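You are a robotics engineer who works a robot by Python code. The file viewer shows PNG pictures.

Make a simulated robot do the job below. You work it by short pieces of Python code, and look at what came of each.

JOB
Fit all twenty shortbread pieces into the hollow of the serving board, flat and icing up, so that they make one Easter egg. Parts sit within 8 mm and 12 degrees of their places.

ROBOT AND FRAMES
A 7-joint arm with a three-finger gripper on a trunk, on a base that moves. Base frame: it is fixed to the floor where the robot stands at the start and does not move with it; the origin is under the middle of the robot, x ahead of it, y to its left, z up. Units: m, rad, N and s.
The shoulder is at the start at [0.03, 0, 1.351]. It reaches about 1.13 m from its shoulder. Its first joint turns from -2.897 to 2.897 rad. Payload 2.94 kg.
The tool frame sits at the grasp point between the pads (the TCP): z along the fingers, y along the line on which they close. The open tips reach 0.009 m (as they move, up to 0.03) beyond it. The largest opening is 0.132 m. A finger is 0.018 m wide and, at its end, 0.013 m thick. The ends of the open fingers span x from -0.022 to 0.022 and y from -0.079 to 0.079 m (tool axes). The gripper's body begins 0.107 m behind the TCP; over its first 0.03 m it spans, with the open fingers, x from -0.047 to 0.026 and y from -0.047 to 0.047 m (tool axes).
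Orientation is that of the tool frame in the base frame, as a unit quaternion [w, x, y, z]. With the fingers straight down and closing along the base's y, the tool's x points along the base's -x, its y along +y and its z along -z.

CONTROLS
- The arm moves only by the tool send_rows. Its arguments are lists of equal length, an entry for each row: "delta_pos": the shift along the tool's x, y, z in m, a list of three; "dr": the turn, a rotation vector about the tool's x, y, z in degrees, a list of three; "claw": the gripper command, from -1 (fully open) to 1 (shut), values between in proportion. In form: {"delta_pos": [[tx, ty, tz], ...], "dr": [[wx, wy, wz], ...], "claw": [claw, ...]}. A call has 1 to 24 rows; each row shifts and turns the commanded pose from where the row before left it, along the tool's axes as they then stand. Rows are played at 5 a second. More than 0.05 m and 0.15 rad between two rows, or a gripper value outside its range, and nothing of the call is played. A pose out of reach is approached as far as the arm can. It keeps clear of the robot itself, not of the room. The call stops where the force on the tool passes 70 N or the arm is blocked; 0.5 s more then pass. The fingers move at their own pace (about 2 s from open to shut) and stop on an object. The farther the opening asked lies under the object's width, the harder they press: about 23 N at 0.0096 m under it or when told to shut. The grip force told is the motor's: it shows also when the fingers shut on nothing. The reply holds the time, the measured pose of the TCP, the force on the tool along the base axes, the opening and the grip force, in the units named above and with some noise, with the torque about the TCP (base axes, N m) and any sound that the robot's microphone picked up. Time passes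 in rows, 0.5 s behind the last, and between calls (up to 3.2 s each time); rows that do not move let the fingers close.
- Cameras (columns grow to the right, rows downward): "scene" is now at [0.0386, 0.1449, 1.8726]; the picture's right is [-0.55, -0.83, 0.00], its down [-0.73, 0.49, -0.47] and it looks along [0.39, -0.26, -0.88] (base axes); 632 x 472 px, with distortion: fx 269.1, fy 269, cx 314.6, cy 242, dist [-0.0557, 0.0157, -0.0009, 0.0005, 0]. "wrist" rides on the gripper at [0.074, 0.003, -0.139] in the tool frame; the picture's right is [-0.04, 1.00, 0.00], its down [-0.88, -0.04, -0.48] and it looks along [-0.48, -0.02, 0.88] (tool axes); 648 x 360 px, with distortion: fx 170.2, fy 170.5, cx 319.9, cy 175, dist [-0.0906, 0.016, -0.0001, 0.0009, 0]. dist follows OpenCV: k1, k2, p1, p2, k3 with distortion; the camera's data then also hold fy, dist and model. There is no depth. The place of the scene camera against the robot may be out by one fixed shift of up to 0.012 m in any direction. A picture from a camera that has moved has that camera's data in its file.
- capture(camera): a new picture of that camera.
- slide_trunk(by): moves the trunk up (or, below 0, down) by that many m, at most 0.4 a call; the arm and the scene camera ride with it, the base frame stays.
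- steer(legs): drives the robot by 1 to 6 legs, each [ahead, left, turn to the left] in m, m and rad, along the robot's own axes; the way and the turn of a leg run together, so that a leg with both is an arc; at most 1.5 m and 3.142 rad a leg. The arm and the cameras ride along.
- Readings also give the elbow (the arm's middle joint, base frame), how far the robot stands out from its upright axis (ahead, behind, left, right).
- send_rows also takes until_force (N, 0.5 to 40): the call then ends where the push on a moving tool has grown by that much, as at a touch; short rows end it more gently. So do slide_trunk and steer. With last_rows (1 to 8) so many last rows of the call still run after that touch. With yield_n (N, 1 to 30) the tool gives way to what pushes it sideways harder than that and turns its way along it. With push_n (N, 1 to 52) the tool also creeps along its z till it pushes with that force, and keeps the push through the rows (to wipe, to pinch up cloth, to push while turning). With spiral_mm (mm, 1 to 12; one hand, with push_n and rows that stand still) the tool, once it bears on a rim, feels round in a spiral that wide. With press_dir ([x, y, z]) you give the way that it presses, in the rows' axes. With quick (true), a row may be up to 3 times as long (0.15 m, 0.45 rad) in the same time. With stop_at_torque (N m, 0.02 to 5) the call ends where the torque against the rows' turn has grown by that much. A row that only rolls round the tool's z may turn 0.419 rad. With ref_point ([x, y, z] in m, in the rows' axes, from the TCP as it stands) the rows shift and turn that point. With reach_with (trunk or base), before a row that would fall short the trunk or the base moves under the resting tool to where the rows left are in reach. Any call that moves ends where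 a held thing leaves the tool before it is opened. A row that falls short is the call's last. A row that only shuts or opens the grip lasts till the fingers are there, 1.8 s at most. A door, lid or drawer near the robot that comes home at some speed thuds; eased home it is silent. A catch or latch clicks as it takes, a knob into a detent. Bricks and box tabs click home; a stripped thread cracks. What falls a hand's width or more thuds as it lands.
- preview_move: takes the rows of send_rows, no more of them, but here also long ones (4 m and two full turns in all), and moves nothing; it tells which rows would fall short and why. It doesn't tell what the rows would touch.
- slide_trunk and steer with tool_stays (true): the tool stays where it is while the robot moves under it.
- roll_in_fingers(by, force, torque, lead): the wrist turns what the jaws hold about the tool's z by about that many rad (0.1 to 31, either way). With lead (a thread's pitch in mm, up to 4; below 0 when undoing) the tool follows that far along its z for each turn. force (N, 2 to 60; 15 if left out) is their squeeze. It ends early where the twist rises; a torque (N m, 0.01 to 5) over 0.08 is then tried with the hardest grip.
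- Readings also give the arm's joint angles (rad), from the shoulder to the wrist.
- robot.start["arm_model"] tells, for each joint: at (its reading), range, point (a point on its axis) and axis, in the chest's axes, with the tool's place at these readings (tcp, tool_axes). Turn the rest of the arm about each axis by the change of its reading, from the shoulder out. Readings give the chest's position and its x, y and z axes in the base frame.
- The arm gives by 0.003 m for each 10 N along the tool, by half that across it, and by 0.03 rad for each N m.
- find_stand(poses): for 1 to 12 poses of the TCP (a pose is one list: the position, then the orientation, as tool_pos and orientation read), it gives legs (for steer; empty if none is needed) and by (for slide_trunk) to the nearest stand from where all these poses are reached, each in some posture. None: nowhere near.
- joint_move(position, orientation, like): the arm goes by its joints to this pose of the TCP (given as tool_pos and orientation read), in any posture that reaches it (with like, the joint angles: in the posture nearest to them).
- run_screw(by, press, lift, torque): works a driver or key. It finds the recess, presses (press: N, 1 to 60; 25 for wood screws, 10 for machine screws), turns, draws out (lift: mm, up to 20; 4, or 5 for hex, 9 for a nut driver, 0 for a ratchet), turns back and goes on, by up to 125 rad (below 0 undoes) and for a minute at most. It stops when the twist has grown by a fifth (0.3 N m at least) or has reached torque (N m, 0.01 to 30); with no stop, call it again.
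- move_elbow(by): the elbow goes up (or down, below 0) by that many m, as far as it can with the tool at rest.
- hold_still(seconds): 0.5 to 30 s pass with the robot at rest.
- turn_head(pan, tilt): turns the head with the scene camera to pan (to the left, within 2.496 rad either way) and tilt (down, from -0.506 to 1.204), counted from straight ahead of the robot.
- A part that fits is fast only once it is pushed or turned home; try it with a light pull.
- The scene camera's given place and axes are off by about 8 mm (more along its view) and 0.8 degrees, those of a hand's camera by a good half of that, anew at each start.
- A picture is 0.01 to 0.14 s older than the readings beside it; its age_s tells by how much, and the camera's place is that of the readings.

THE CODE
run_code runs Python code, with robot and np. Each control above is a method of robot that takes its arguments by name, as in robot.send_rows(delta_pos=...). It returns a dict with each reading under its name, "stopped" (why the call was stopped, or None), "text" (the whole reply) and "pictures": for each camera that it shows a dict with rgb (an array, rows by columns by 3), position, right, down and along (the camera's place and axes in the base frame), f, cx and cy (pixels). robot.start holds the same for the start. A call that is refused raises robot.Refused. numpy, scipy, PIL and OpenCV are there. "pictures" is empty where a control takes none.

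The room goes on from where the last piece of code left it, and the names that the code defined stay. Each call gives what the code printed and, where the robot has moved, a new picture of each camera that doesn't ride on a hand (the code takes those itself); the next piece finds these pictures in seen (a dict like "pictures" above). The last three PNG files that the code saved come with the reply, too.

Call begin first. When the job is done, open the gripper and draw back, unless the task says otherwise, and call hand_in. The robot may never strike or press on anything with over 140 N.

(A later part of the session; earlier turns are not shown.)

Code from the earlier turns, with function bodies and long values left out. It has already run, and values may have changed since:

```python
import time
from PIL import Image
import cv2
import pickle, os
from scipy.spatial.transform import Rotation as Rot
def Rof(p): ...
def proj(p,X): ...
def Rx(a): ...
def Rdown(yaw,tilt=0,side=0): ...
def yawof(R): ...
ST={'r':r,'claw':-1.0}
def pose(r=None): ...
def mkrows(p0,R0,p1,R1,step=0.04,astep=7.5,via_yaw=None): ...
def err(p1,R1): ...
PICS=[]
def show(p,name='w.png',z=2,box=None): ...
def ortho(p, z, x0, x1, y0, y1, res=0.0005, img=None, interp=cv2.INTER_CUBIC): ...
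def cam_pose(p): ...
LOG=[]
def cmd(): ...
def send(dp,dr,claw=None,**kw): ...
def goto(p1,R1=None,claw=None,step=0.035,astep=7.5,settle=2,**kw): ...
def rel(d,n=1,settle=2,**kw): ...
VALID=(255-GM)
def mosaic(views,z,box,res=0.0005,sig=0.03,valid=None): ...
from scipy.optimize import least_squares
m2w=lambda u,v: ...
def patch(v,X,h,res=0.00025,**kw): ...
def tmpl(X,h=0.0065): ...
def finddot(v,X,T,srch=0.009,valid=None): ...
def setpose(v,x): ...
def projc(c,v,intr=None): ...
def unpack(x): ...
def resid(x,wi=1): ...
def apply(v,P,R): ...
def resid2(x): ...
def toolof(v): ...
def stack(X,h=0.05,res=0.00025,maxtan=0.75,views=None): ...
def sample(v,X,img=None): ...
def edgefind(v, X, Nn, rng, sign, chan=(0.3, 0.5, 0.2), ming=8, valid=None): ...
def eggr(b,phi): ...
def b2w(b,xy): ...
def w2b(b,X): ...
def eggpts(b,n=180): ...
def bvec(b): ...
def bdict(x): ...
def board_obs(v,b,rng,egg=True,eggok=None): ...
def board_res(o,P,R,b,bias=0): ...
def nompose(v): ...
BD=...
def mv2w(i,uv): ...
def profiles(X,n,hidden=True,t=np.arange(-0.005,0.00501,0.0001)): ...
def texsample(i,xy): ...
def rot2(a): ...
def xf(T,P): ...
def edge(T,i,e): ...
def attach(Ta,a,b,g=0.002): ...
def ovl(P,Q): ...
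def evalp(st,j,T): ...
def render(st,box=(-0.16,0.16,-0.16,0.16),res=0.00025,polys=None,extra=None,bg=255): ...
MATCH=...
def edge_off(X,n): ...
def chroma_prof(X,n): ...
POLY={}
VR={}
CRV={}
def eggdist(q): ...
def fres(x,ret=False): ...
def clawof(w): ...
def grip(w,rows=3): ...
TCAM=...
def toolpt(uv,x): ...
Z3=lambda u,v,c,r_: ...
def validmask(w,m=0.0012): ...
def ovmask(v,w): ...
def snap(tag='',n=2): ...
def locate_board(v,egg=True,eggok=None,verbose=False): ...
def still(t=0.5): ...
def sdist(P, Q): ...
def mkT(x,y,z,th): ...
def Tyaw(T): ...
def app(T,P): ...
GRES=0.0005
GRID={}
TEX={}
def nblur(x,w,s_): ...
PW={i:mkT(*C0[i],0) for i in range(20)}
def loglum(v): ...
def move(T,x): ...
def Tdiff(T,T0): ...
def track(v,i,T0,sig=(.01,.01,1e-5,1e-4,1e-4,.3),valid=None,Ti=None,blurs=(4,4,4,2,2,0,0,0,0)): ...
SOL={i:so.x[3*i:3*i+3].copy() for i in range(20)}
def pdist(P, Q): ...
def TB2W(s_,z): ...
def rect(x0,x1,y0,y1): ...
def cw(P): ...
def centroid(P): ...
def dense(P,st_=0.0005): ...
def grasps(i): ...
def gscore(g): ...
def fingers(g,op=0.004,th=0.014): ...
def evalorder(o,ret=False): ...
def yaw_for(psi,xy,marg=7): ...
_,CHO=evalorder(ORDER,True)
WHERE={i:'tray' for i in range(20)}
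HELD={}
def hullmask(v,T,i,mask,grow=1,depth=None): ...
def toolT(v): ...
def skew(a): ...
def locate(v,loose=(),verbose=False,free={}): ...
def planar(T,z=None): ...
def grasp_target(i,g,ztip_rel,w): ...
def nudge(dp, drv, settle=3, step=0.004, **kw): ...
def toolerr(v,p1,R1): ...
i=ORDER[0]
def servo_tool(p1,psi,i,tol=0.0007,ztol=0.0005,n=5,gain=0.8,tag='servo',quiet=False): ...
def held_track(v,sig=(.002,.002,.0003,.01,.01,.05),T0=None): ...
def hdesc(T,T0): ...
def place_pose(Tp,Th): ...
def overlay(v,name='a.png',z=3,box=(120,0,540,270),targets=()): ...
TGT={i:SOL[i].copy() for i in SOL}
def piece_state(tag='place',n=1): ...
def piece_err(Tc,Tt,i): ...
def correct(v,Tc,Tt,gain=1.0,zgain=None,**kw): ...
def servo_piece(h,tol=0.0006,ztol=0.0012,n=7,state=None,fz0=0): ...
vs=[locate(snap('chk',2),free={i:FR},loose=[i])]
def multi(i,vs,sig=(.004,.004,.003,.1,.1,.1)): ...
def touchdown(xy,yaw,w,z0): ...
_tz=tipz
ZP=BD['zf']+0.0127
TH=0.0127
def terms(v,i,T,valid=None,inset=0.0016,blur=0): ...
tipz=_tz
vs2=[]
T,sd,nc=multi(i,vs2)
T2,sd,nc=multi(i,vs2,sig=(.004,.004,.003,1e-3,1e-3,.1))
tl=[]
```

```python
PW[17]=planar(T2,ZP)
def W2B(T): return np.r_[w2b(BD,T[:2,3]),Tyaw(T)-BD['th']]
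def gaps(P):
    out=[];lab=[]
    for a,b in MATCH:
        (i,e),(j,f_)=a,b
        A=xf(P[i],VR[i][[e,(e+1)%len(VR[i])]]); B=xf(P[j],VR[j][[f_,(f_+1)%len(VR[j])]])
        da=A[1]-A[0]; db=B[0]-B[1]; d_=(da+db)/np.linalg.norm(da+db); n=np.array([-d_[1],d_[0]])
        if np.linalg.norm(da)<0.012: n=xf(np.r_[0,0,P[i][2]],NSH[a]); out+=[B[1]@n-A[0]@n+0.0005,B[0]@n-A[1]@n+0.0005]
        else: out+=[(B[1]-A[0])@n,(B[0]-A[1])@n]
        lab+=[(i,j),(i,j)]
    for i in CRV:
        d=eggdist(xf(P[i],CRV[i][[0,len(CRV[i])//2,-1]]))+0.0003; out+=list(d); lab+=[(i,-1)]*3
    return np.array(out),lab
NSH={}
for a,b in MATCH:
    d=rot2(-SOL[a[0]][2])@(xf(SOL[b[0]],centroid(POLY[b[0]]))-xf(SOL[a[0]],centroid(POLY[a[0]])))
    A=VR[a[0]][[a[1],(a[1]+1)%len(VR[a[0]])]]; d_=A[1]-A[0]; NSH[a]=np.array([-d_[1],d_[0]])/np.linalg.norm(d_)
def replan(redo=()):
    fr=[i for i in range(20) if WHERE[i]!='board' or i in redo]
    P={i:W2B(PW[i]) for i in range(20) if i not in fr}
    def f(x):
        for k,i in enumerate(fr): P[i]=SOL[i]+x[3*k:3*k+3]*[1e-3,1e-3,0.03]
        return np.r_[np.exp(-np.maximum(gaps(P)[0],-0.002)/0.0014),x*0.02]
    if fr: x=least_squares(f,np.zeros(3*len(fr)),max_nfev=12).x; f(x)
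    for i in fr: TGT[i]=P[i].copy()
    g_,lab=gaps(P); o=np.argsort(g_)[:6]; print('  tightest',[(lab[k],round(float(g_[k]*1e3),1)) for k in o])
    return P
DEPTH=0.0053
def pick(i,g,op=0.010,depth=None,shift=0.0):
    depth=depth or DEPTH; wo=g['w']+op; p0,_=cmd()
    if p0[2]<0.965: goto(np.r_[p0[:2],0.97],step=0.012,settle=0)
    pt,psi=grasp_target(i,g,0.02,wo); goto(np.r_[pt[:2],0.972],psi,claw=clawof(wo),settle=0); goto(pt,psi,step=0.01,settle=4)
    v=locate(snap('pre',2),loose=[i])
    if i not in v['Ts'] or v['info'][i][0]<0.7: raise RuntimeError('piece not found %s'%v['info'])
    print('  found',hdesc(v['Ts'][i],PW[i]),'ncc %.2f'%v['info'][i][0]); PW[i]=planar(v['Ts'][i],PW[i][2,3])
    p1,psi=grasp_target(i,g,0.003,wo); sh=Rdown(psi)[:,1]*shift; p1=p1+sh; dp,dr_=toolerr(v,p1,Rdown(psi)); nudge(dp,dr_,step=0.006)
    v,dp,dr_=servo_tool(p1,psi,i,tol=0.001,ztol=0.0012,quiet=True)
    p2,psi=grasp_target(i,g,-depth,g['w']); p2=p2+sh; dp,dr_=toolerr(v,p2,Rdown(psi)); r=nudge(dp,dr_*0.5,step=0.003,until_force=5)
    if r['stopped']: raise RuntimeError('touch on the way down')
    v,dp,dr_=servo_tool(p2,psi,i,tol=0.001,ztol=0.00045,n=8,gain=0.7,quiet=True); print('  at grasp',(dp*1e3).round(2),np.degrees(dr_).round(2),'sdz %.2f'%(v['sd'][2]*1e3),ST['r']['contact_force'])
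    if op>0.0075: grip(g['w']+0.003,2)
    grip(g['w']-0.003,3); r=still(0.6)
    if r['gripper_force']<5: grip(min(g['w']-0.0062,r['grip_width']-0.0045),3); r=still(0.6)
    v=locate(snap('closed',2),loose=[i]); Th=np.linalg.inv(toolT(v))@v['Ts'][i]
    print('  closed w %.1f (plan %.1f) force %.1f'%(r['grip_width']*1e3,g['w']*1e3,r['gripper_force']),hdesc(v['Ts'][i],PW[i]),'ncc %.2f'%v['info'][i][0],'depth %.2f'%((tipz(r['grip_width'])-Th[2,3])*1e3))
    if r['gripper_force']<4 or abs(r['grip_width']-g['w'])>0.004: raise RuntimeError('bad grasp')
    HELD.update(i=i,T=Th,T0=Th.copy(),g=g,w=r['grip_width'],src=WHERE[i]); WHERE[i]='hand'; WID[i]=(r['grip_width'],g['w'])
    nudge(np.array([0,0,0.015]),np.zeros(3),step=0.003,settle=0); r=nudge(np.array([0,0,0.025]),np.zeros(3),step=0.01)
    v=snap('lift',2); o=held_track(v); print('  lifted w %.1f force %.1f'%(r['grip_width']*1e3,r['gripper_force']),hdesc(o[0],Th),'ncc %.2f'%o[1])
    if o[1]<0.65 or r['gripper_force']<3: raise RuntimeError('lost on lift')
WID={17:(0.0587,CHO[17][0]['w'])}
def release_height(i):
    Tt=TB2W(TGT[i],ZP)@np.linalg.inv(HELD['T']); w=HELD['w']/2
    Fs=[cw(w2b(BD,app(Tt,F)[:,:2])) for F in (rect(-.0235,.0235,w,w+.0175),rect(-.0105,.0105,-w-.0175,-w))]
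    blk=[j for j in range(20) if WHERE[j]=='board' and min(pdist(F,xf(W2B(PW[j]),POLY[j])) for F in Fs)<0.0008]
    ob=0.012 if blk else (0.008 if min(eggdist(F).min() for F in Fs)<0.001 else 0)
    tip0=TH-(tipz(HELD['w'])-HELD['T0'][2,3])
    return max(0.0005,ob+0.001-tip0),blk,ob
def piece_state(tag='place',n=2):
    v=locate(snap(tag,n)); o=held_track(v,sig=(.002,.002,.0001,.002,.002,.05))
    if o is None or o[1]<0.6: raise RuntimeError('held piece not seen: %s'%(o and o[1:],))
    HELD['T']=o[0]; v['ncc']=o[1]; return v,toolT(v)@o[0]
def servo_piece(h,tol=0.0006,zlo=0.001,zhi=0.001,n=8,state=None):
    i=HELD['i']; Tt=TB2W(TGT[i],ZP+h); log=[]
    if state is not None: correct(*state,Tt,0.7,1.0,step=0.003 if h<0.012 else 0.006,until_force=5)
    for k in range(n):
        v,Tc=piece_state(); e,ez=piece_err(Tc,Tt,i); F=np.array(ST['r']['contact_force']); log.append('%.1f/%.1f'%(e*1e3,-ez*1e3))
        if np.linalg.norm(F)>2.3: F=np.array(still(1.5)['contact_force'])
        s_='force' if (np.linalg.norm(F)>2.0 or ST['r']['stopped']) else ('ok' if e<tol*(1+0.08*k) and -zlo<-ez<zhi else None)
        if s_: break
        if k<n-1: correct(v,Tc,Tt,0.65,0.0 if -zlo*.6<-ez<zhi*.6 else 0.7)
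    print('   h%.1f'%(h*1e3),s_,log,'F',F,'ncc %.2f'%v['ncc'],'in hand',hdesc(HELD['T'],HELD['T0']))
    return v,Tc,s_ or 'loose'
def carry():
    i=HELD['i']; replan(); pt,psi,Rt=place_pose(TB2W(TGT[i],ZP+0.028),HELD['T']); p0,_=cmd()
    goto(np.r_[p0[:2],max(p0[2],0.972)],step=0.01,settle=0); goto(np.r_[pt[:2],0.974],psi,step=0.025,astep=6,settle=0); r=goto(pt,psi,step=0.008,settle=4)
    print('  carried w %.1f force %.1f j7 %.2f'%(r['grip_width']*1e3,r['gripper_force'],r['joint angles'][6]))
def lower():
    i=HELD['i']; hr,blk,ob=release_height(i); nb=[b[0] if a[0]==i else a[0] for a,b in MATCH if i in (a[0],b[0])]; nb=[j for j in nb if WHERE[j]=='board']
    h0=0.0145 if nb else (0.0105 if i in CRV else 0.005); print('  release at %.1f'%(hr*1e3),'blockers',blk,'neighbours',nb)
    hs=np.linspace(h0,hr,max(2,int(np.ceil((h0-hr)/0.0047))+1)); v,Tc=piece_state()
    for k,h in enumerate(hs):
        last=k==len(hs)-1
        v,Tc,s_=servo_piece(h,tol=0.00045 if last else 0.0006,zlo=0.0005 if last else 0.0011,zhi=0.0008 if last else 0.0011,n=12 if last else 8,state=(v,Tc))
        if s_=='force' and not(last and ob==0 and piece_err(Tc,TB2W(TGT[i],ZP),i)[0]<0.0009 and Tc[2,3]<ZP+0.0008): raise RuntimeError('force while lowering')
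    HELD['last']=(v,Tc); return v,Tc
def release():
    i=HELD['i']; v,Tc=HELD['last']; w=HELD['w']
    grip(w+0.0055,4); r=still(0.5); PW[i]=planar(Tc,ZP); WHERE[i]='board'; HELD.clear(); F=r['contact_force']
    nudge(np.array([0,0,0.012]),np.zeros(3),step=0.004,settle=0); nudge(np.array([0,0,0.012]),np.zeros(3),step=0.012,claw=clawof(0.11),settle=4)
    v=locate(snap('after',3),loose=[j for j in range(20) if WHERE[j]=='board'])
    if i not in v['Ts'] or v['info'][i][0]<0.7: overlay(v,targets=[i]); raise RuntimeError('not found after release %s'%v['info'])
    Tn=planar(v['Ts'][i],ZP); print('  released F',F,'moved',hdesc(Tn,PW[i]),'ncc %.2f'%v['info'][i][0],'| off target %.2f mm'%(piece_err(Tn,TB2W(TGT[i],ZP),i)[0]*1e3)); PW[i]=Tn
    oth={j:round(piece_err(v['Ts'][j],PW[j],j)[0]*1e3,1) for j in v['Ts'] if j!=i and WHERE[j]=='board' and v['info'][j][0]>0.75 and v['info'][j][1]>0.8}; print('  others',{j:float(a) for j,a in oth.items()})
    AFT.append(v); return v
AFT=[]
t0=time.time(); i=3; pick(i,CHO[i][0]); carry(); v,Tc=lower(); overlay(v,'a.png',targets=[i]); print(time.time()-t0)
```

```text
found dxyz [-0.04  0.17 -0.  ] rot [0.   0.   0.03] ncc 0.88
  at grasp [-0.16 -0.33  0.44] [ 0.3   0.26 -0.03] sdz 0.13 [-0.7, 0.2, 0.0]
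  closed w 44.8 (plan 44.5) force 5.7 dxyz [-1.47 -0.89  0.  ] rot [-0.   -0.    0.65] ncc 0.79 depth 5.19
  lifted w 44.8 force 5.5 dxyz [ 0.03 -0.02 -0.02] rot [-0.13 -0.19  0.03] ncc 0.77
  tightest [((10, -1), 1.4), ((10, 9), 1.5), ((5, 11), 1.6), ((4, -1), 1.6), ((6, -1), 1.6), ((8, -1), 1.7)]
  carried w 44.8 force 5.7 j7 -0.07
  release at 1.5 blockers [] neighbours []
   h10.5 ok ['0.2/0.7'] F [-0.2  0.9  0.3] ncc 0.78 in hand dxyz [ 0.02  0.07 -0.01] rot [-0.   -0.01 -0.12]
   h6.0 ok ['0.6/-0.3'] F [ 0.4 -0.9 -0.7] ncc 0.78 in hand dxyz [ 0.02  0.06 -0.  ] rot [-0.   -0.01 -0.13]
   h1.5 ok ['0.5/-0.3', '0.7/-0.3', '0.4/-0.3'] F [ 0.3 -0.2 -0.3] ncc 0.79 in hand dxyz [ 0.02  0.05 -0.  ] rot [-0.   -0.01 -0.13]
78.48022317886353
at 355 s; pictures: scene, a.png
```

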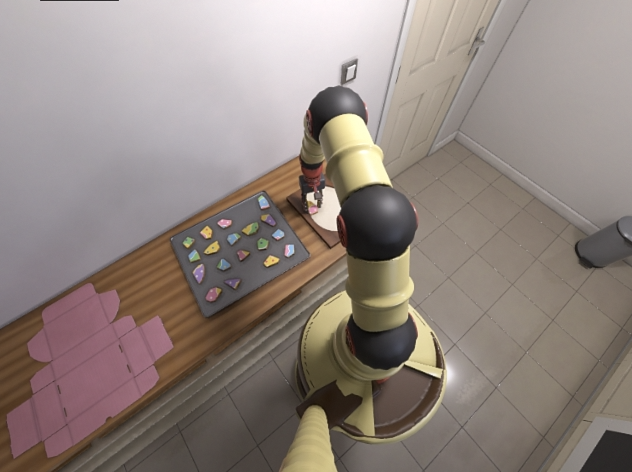

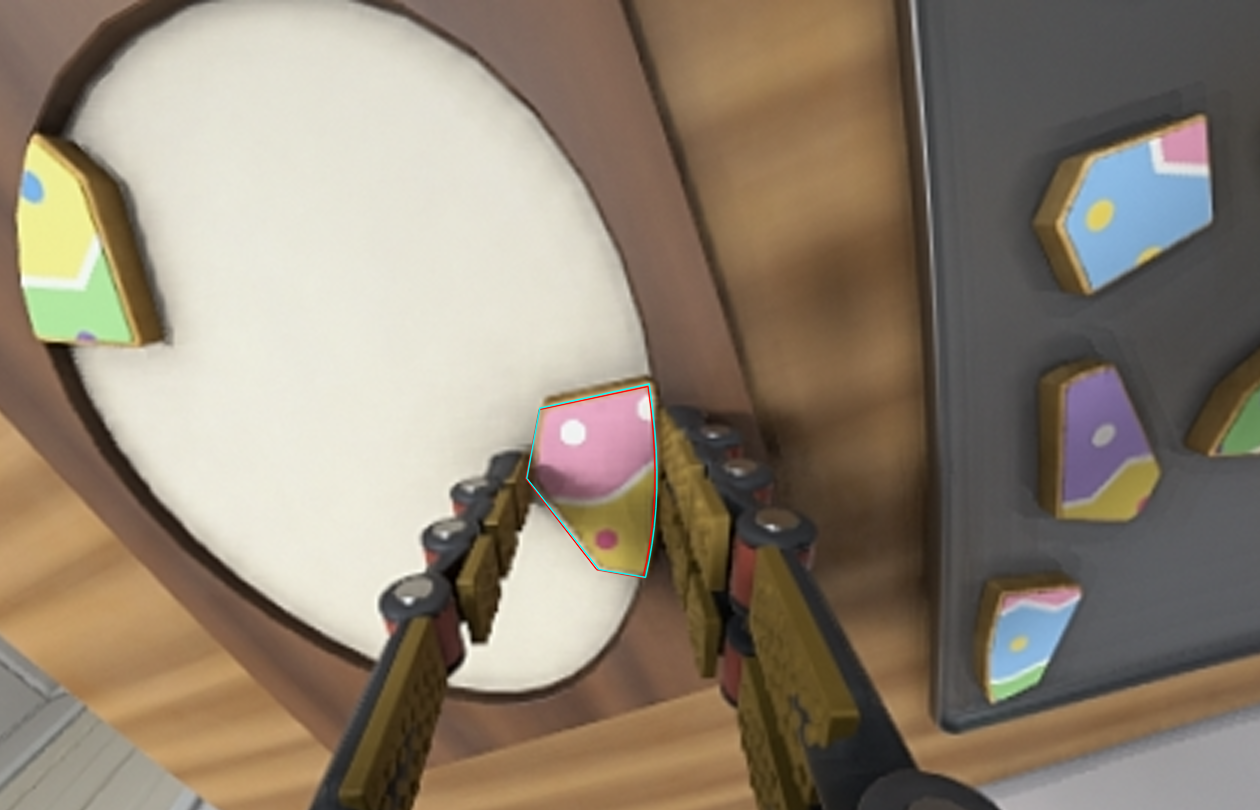

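```python
g=HELD['g']; print('grasp centre in tool frame',app(HELD['T'],g['G'][:2])*1e3); Rt=toolT(v)[:3,:3]; Tb=HELD['last'][1].copy()
vc=[p for p in PICS if p['tag']=='closed'][-1]; vo=[p for p in PICS if p['tag']=='servo'][-1]
v2=release(); print('shift in tool axes',Rt.T@(PW[3][:3,3]-Tb[:3,3])*1e3)
tl=[]
for vv in (vo,vc,v):
    im=cv2.resize(vv['rgb'],None,fx=7,fy=7,interpolation=cv2.INTER_CUBIC); w=vv['r']['grip_width']
    for x0,x1,sg in ((.004,.022,1),(-.022,-.004,1),(-.009,.009,-1)):
        P=np.array([[x0,sg*w/2,tipz(w)-.001],[x1,sg*w/2,tipz(w)-.001],[x1,sg*w/2,tipz(w)-.02],[x0,sg*w/2,tipz(w)-.02]]); cv2.polylines(im,[(((proj(TCAM,P)+.5)*7-.5)*16).astype(np.int32)],True,(255,0,0),1,cv2.LINE_AA,shift=4)
    tl.append(im[120*7:200*7,275*7:365*7])
Image.fromarray(np.hstack(tl)).save('a.png'); overlay(v2,'b.png',targets=[3,17])
```

```text
grasp centre in tool frame [-0.5978 -1.5736 23.8101]
  released F [0.3, -1.2, -0.6] moved dxyz [-0.38  0.33  0.  ] rot [0.   0.   0.01] ncc 0.96 | off target 0.86 mm
  others {17: 0.3}
shift in tool axes [0.4629 0.2081 1.2144]
at 359 s; pictures: scene, a.png, b.png
```

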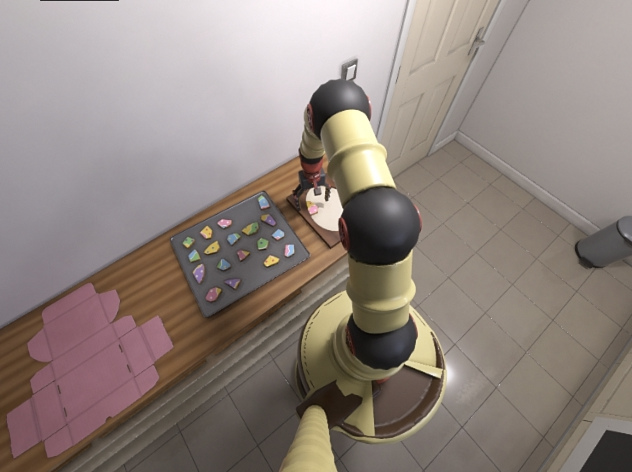

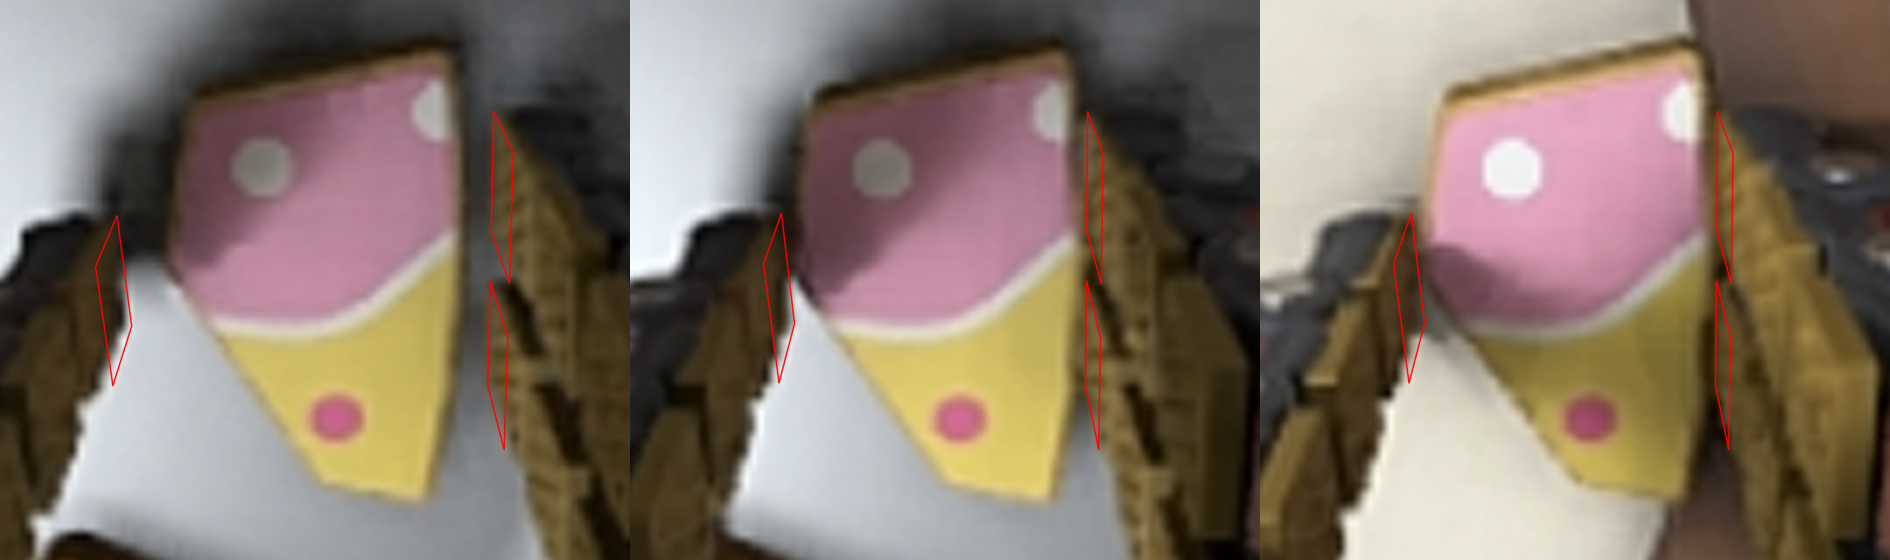

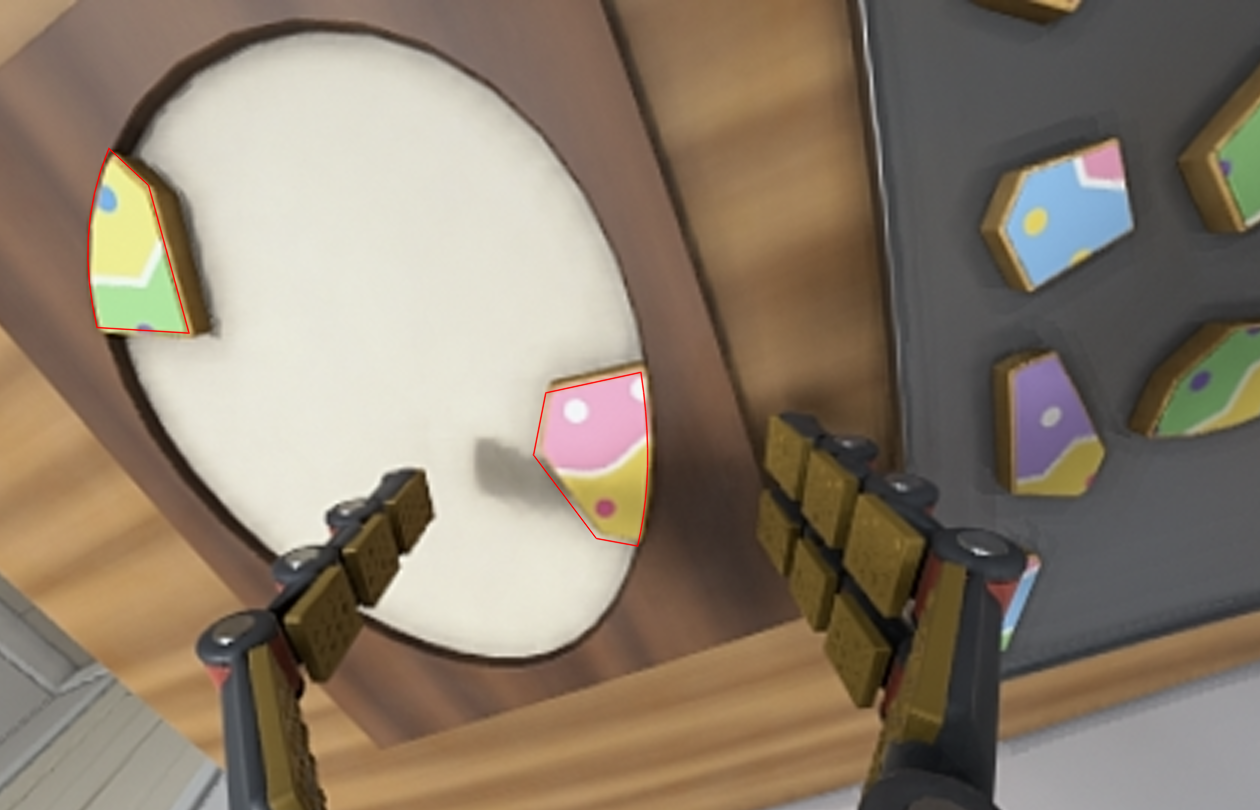

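```python
SHIFT={3:np.array([0.46,0.21])}
def do(i,g=None,**kw):
    t0=time.time(); print('PIECE',i); pick(i,g or CHO[i][0],**kw); carry(); v,Tc=lower(); Rt=toolT(v)[:3,:3]
    print('  centre in hand',(app(HELD['T'],HELD['g']['G'][:2])*1e3).round(2))
    v2=release(); SHIFT[i]=(Rt.T@(PW[i][:3,3]-Tc[:3,3])*1e3)[:2]; print('  shift in tool axes',SHIFT[i].round(2),'wall %.0f s'%(time.time()-t0))
    pickle.dump(dict(PW=PW,WHERE=WHERE,TGT=TGT),open('state.pkl','wb')); return v2
v=do(10,op=0.009); overlay(v,'a.png',targets=[10])
v=do(2); overlay(v,'b.png',targets=[2])
```

```text
PIECE 10
  found dxyz [-0.01  0.08  0.  ] rot [-0.    0.    0.12] ncc 0.82
  at grasp [-0.16  0.42 -0.38] [ 0.03  0.12 -0.09] sdz 0.15 [1.1, 0.4, -0.1]
  closed w 45.6 (plan 44.6) force 7.9 dxyz [-0.27 -0.66  0.  ] rot [-0.   -0.   -0.22] ncc 0.75 depth 5.21
  lifted w 45.6 force 7.8 dxyz [ 0.02  0.   -0.03] rot [-0.02 -0.02 -0.11] ncc 0.72
  tightest [((3, -1), 1.2), ((10, -1), 1.4), ((10, 9), 1.4), ((3, -1), 1.5), ((3, -1), 1.5), ((4, -1), 1.6)]
  carried w 45.6 force 7.3 j7 0.34
  release at 1.5 blockers [] neighbours [3]
   h14.5 ok ['0.6/-0.3', '0.2/-0.5'] F [ 0.3  0.6 -0.3] ncc 0.79 in hand dxyz [ 0.03  0.   -0.01] rot [ 0.   -0.    0.36]
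   h10.2 ok ['0.8/0.6', '0.5/0.5'] F [ 0.2 -0.4 -0.2] ncc 0.79 in hand dxyz [ 0.03  0.02 -0.01] rot [-0.   -0.    0.33]
   h5.8 ok ['0.4/-0.7'] F [ 0.6 -0.2 -0.8] ncc 0.79 in hand dxyz [ 0.04  0.01 -0.01] rot [-0.   -0.    0.34]
   h1.5 ok ['1.2/0.1', '0.9/-0.5', '0.6/0.7', '0.5/0.8', '0.3/-0.4'] F [ 0.3  0.3 -0.9] ncc 0.79 in hand dxyz [ 0.02 -0.01 -0.01] rot [-0.   -0.    0.37]
  centre in hand [ 0.25  0.69 23.79]
  released F [-0.1, -0.4, -0.3] moved dxyz [-0.81  0.4   0.  ] rot [0.   0.   0.27] ncc 0.90 | off target 1.27 mm
  others {3: 0.1, 17: 0.5}
  shift in tool axes [ 0.87 -0.22] wall 106 s
PIECE 2
  found dxyz [ 0.07 -0.04 -0.  ] rot [ 0.   -0.   -0.04] ncc 0.96
  at grasp [ 0.2  -0.55  0.17] [ 0.11 -0.29 -0.  ] sdz 0.21 [0.8, 0.1, 0.4]
  closed w 43.6 (plan 42.9) force 7.3 dxyz [-0.95  0.16 -0.  ] rot [ 0.   -0.    0.09] ncc 0.94 depth 5.39
  lifted w 43.6 force 7.2 dxyz [ 0.01 -0.    0.03] rot [-0.17  0.17  0.01] ncc 0.94
  tightest [((3, -1), 1.2), ((10, 9), 1.4), ((10, 3), 1.4), ((3, -1), 1.5), ((3, -1), 1.5), ((4, -1), 1.6)]
  carried w 43.6 force 7.5 j7 0.97
  release at 5.7 blockers [3] neighbours [3]
   h14.5 ok ['1.3/0.4', '0.8/0.3', '0.4/0.1'] F [-0.5 -0.5  0.4] ncc 0.85 in hand dxyz [ 0.12 -0.09  0.  ] rot [-0.    0.    0.22]
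   h10.1 ok ['0.8/-0.2', '0.4/0.0'] F [0.1 0.3 0.1] ncc 0.84 in hand dxyz [ 0.16 -0.08  0.  ] rot [-0.    0.    0.23]
   h5.7 ok ['0.8/-0.0', '0.4/-0.1'] F [-0.4  0.5 -0.4] ncc 0.86 in hand dxyz [ 0.1  -0.09  0.  ] rot [-0.    0.    0.18]
  centre in hand [-0.78 -0.64 23.68]
  released F [0.9, 0.6, 0.3] moved dxyz [ 0.41 -1.07  0.  ] rot [0.   0.   0.19] ncc 0.94 | off target 1.50 mm
  others {3: 0.5}
  shift in tool axes [-1.07  0.25] wall 72 s
at 441 s; pictures: scene, a.png, b.png
```

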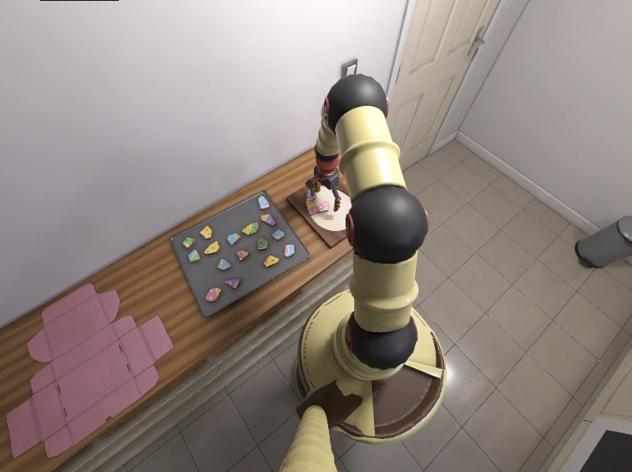

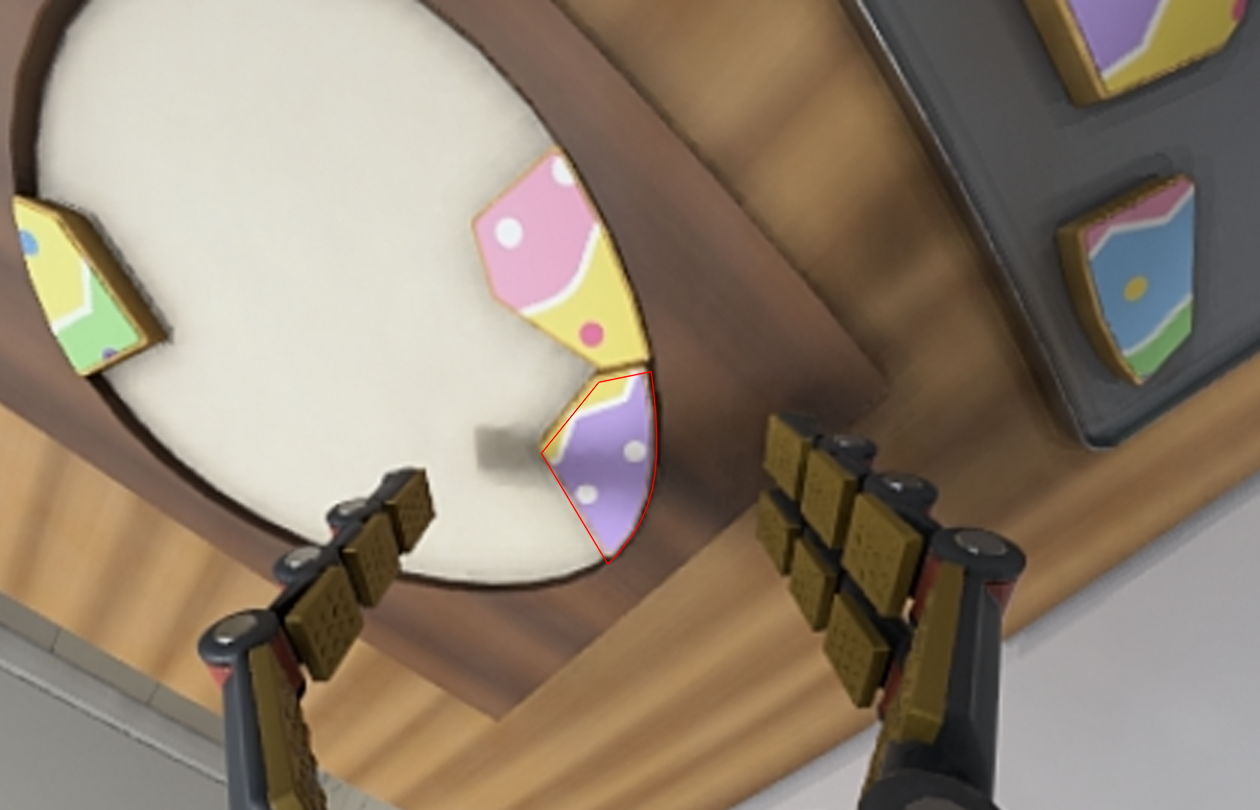

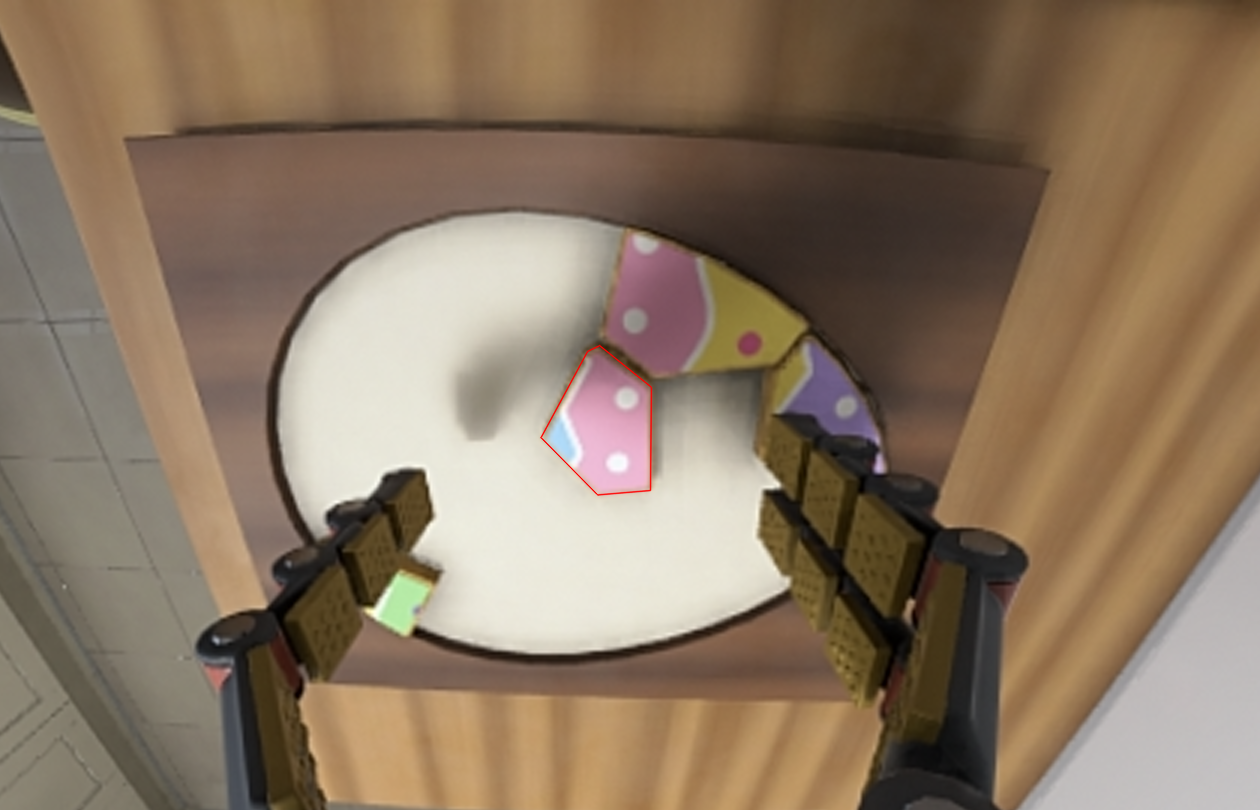

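```python
i=16; pick(i,CHO[i][0]); carry(); v,Tc=lower()
Pb=W2B(Tc); mid=xf(Pb,CRV[i][len(CRV[i])//2]); e_=1e-4
nb_=-np.array([eggdist((mid+[e_,0])[None])[0]-eggdist(mid[None])[0],eggdist((mid+[0,e_])[None])[0]-eggdist(mid[None])[0]]); nb_/=np.linalg.norm(nb_); nw_=np.r_[rot2(BD['th'])@nb_,0]
for k in range(9):
    nudge(nw_*0.0005,np.zeros(3),settle=2); r=still(1.5); v,Tc=piece_state(); F=np.array(r['contact_force'])
    print((eggdist(xf(W2B(Tc),CRV[i]))*1e3).round(1),'h %.1f'%((Tc[2,3]-ZP)*1e3),'Fn %.1f'%(F@nw_),F,hdesc(HELD['T'],HELD['T0']))
    if F@nw_<-1.8: break
nudge(-nw_*0.0012,np.zeros(3)); v,Tc=piece_state(); print((eggdist(xf(W2B(Tc),CRV[i]))*1e3).round(1))
```

```text
found dxyz [-0.05 -0.01  0.  ] rot [ 0.    0.   -0.02] ncc 0.90
  at grasp [ 0.66 -0.24 -0.13] [-0.15 -0.07 -0.02] sdz 0.14 [0.2, 0.3, -0.1]
  closed w 40.9 (plan 39.7) force 7.8 dxyz [-0.29  0.13  0.  ] rot [-0.    0.    0.21] ncc 0.80 depth 5.09
  lifted w 40.9 force 7.3 dxyz [ 0.01 -0.01 -0.01] rot [ 0.1  -0.1   0.01] ncc 0.79
  tightest [((15, 2), 1.2), ((3, -1), 1.2), ((10, 3), 1.4), ((10, 9), 1.5), ((10, 1), 1.5), ((3, -1), 1.5)]
  carried w 40.9 force 7.6 j7 1.93
  release at 1.4 blockers [] neighbours []
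   h10.5 ok ['0.6/0.8'] F [ 0.5  1.5 -0.5] ncc 0.93 in hand dxyz [ 0.09 -0.08  0.  ] rot [ 0.   -0.   -0.17]
   h5.9 ok ['0.5/-1.1', '0.7/-0.2', '0.8/-0.4', '0.5/-0.4'] F [ 0.3 -0.4 -1. ] ncc 0.93 in hand dxyz [ 0.1  -0.08  0.  ] rot [ 0.   -0.   -0.15]
   h1.4 ok ['0.4/0.8', '0.3/0.9', '0.5/-0.4'] F [ 0.6 -0.1 -0.5] ncc 0.92 in hand dxyz [ 0.1  -0.09  0.  ] rot [ 0.   0.  -0.2]
[2.1 2.2 2.2 2.2 2.1 2.  1.9 1.7 1.6 1.4] h 0.9 Fn -1.0 [-0.4  1.  -0.2] dxyz [ 0.1  -0.08  0.  ] rot [ 0.    0.   -0.24]
[2.1 2.2 2.2 2.1 2.1 2.  1.8 1.7 1.5 1.3] h 0.9 Fn 0.3 [ 0.8  0.3 -0.5] dxyz [ 0.1  -0.09  0.  ] rot [ 0.    0.   -0.23]
[0.9 1.  1.  0.9 0.8 0.7 0.6 0.4 0.3 0.1] h 1.0 Fn -0.6 [-1.3 -0.4  0.2] dxyz [ 0.09 -0.09  0.  ] rot [ 0.    0.   -0.22]
[0.9 1.  1.  0.9 0.8 0.7 0.6 0.5 0.3 0.1] h 0.9 Fn -0.9 [-0.7  0.6  0.1] dxyz [ 0.09 -0.1   0.  ] rot [ 0.    0.   -0.23]
[ 0.8  0.9  0.8  0.8  0.7  0.5  0.4  0.3  0.1 -0.1] h 0.9 Fn -1.8 [-1.3  1.2 -0.2] dxyz [ 0.09 -0.11  0.  ] rot [ 0.    0.   -0.17]
[ 0.8  0.9  0.8  0.7  0.6  0.4  0.3  0.1 -0.1 -0.3] h 1.3 Fn -3.2 [-2.7  1.9  0.3] dxyz [ 0.14 -0.14  0.  ] rot [ 0.   -0.   -0.28]
[ 0.6  0.7  0.6  0.5  0.4  0.2  0.1 -0.1 -0.3 -0.5]
at 488 s; pictures: scene
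```

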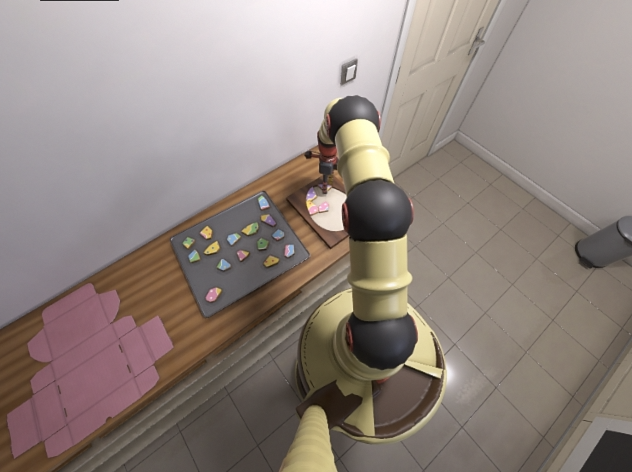

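```python
_gaps0=gaps
def gaps(P):
    g_,lab=_gaps0(P); return g_+np.array([-0.0001 if l[1]<0 else -0.0005 for l in lab]),lab
def clearance(i,s_):
    P=xf(s_,POLY[i]); out=[eggdist(P).min()+0.0002]
    for j in range(20):
        if j!=i and WHERE[j]=='board' and np.linalg.norm(SOL[i][:2]-SOL[j][:2])<0.1: out.append(pdist(P,xf(W2B(PW[j]),POLY[j]))-0.0005)
    return np.array(out)
def entry_pose(i):
    f=lambda x:np.r_[np.exp(-np.maximum(clearance(i,TGT[i]+x*[1e-3,1e-3,.03]),-0.002)/0.0012),x*[.035,.035,.1]]
    return TGT[i]+least_squares(f,np.zeros(3),max_nfev=15,diff_step=None).x*[1e-3,1e-3,.03]
def release_shift(i,hr):
    Tt=TB2W(TGT[i],ZP)@np.linalg.inv(HELD['T']); c=app(HELD['T'],centroid(POLY[i]))[0]-HELD['g']['cu']*-0.0
    sx=0.0002-np.clip(c/0.005,-1,1)*0.22*hr
    return rot2(-BD['th'])@(Tt[:3,:3]@np.array([sx,0.0002,0]))[:2]
def servo_piece(h,s2,tol=0.0006,zlo=0.001,zhi=0.001,n=8,state=None):
    i=HELD['i']; Tt=TB2W(s2,ZP+h); log=[]
    if state is not None: correct(*state,Tt,0.7,1.0 if abs(state[1][2,3]-Tt[2,3])>0.001 else 0.3,step=0.003 if h<0.012 else 0.006,until_force=5)
    for k in range(n):
        v,Tc=piece_state(); e,ez=piece_err(Tc,Tt,i); F=np.array(ST['r']['contact_force']); log.append('%.1f/%.1f'%(e*1e3,-ez*1e3))
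        if np.linalg.norm(F)>2.0: F=np.array(still(2)['contact_force'])
        s_='force' if (np.linalg.norm(F)>1.9 or ST['r']['stopped']) else ('ok' if e<tol*(1+0.08*k) and -zlo<-ez<zhi else None)
        if s_: break
        if k<n-1: correct(v,Tc,Tt,0.65,0.0 if -zlo*.6<-ez<zhi*.6 else 0.7)
    print('   h%.1f'%(h*1e3),s_,' '.join(log),'F',F,'ncc %.2f'%v['ncc'],'in hand',hdesc(HELD['T'],HELD['T0']))
    return v,Tc,s_ or 'loose'
def lower(hs=None):
    i=HELD['i']; hr,blk,ob=release_height(i); nb=[b[0] if a[0]==i else a[0] for a,b in MATCH if i in (a[0],b[0])]; nb=[j for j in nb if WHERE[j]=='board']
    h0=0.0145 if nb else (0.0105 if i in CRV else 0.005); en=entry_pose(i); fin=TGT[i]-np.r_[release_shift(i,hr),0]
    print('  release at %.1f'%(hr*1e3),'blockers',blk,'neighbours',nb,'clearance %.1f, at entry %.1f, at release %.1f'%tuple(clearance(i,s_).min()*1e3 for s_ in (TGT[i],en,fin)))
    if hs is None: hs=np.linspace(h0,hr,max(2,int(np.ceil((h0-hr)/0.0047))+1))
    v,Tc=piece_state(); st_=[(h,en,False) for h in hs]+[(hr,fin,True)]
    for k,(h,s2,last) in enumerate(st_):
        low=abs(h-hr)<1e-6
        v,Tc,s_=servo_piece(h,s2,tol=0.0004 if last else (0.0006 if not low else 0.003),zlo=0.0005 if last else 0.0011,zhi=0.0008 if last else 0.0011,n=12 if last else 8,state=(v,Tc))
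        if s_=='force':
            HELD['last']=(v,Tc)
            if ob==0 and Tc[2,3]<ZP+0.0008:
                if last and piece_err(Tc,TB2W(fin,ZP),i)[0]<0.0007: break
                nudge(np.array([0,0,0.001]),np.zeros(3)); v,Tc=piece_state(); continue
            raise RuntimeError('force while lowering')
    HELD['last']=(v,Tc); return v,Tc
replan(); nudge(-nw_*0.001,np.zeros(3)); v,Tc=lower(hs=[]); Rt=toolT(v)[:3,:3]; v=release(); SHIFT[16]=(Rt.T@(PW[16][:3,3]-Tc[:3,3])*1e3)[:2]; print(SHIFT[16],v['x']*1e3)
v=do(8); overlay(v,'a.png',targets=[8])
```

```text
tightest [((15, 2), 0.9), ((10, 3), 0.9), ((1, 2), 1.0), ((10, 1), 1.0), ((10, 9), 1.1), ((10, 3), 1.1)]
  release at 1.4 blockers [] neighbours [] clearance 1.9, at entry 3.2, at release 2.1
   h1.4 ok 0.7/-0.8 0.5/0.3 0.4/0.3 F [-0.2 -0.2  0.7] ncc 0.93 in hand dxyz [ 0.14 -0.09  0.  ] rot [ 0.   -0.   -0.28]
  released F [0.9, 0.5, 0.2] moved dxyz [-0.83  0.57  0.  ] rot [0.  0.  0.1] ncc 0.94 | off target 1.23 mm
  others {3: 0.7, 10: 0.8, 17: 1.0}
[-0.24   -0.9884] [ 0.1429  0.5883 -0.7212 -0.0005 -1.7739 -0.3096]
PIECE 8
  found dxyz [-0.01 -0.06  0.01] rot [ 0.   -0.   -0.01] ncc 0.98
  at grasp [-0.17  0.16  0.16] [ 0.06 -0.09 -0.36] sdz 0.07 [0.7, -0.1, 0.9]
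  closed w 45.6 (plan 45.0) force 8.2 dxyz [0.14 0.56 0.  ] rot [-0.   -0.   -0.63] ncc 0.93 depth 4.92
  lifted w 45.6 force 8.0 dxyz [ 0.04  0.   -0.07] rot [0.22 0.16 0.04] ncc 0.92
  tightest [((15, 2), 0.8), ((10, 3), 0.9), ((10, 9), 1.0), ((1, 2), 1.0), ((10, 1), 1.0), ((10, 3), 1.1)]
STOPPED: stopped in row 19: the held thing left the tool; the commanded pose is now the measured one
  carried w 41.6 force 0.0 j7 2.07
  release at 1.2 blockers [] neighbours [] clearance 1.4, at entry 3.4, at release 1.3
Traceback (most recent call last):
  File "code53", line 45, in <module>
    v=do(8); overlay(v,'a.png',targets=[8])
  File "code51", line 4, in do
    t0=time.time(); print('PIECE',i); pick(i,g or CHO[i][0],**kw); carry(); v,Tc=lower(); Rt=toolT(v)[:3,:3]
                                                                                 ~~~~~^^
  File "code53", line 33, in lower
    v,Tc=piece_state(); st_=[(h,en,False) for h in hs]+[(hr,fin,True)]
         ~~~~~~~~~~~^^
  File "code49", line 63, in piece_state
    if o is None or o[1]<0.6: raise RuntimeError('held piece not seen: %s'%(o and o[1:],))
                              ^^^^^^^^^^^^^^^^^^^^^^^^^^^^^^^^^^^^^^^^^^^^^^^^^^^^^^^^^^^^
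RuntimeError: held piece not seen: (-0.0746510773897171, np.float64(0.9431339031339031), array([0.0002, 0.0003, 0.0001, 0.002 , 0.002 , 0.0132]))
at 527 s; pictures: scene
```

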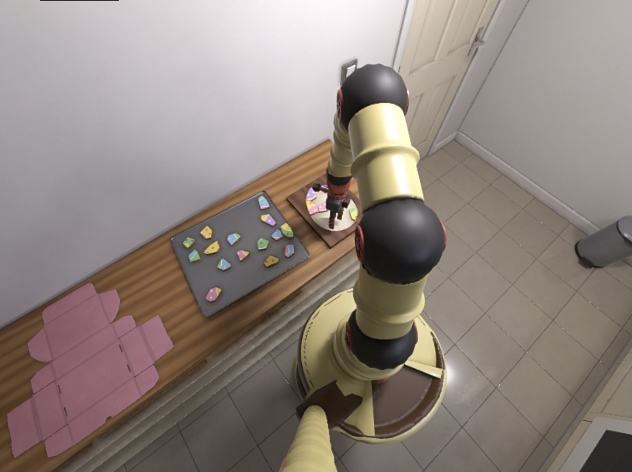

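```python
H8=dict(HELD); HELD.clear(); WHERE[8]='hand'
p0,_=cmd(); goto(np.r_[p0[:2],0.99],step=0.012,claw=clawof(0.132))
goto([0.70,-0.15,0.98],0,settle=4); va=locate(snap('lost',3),verbose=True)
goto([0.66,-0.13,0.97],70,settle=4); vb=locate(snap('lost',3),verbose=True)
show(va,'a.png',z=4,box=(170,0,470,200)); show(vb,'b.png',z=4,box=(170,0,470,220))
print(H8['g']); print([(round(l[2],1),l[1][0]) for l in LOG[-8:]])
```

```text
loc nb 55 x [-0.4  0.8 -0.3  0.7 -1.8 -0.3] sd [0.17 0.14 0.09 0.48 0.6  0.36] {2: (0.97, 1.0), 3: (0.91, 1.0), 4: (0.87, 1.0), 7: (0.87, 0.3), 9: (0.95, 1.0), 12: (0.95, 1.0), 13: (0.98, 1.0), 14: (0.01, 1.0), 18: (0.98, 1.0), 19: (0.98, 1.0)}
   loc nb 42 x [ 0.6 -0.9 -2.4  0.1  0.4  1.1] sd [0.26 0.21 0.15 0.78 0.98 0.61] {3: (0.98, 0.8), 9: (0.91, 1.0), 10: (0.82, 0.6), 13: (0.96, 1.0), 14: (0.07, 1.0), 19: (0.95, 0.7)}
{'i': 8, 'e': 3, 'G': array([0.0063, 0.0077, 1.3491]), 'w': np.float64(0.044965110813473236), 'marg': np.float64(0.0120701221514162), 'slope': np.float64(6.744375233816742), 'cu': np.float64(-0.008411128231961025), 'com': np.float64(-0.006000000000000016), 'hi': np.float64(0.014645413927467743), 'lo': np.float64(-0.020481250383377225), 'curved': False, 'tb': frozenset(), 'bb': frozenset({13, 6, 7}), 'sc': np.float64(10.127812383091625)}
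[(513.5, array([ 0.7552, -0.0144,  0.9371])), (514.8, array([ 0.7537, -0.0155,  0.9612])), (515.6, array([ 0.7529, -0.0158,  0.9759])), (519.8, array([ 0.6696, -0.1537,  0.9754])), (526.6, array([ 0.5685, -0.3161,  0.9575])), (528.3, array([ 0.5683, -0.3151,  0.9903])), (533.8, array([ 0.7004, -0.1497,  0.9791])), (536.7, array([ 0.6606, -0.1294,  0.9713]))]
at 537 s; pictures: scene, a.png, b.png
```

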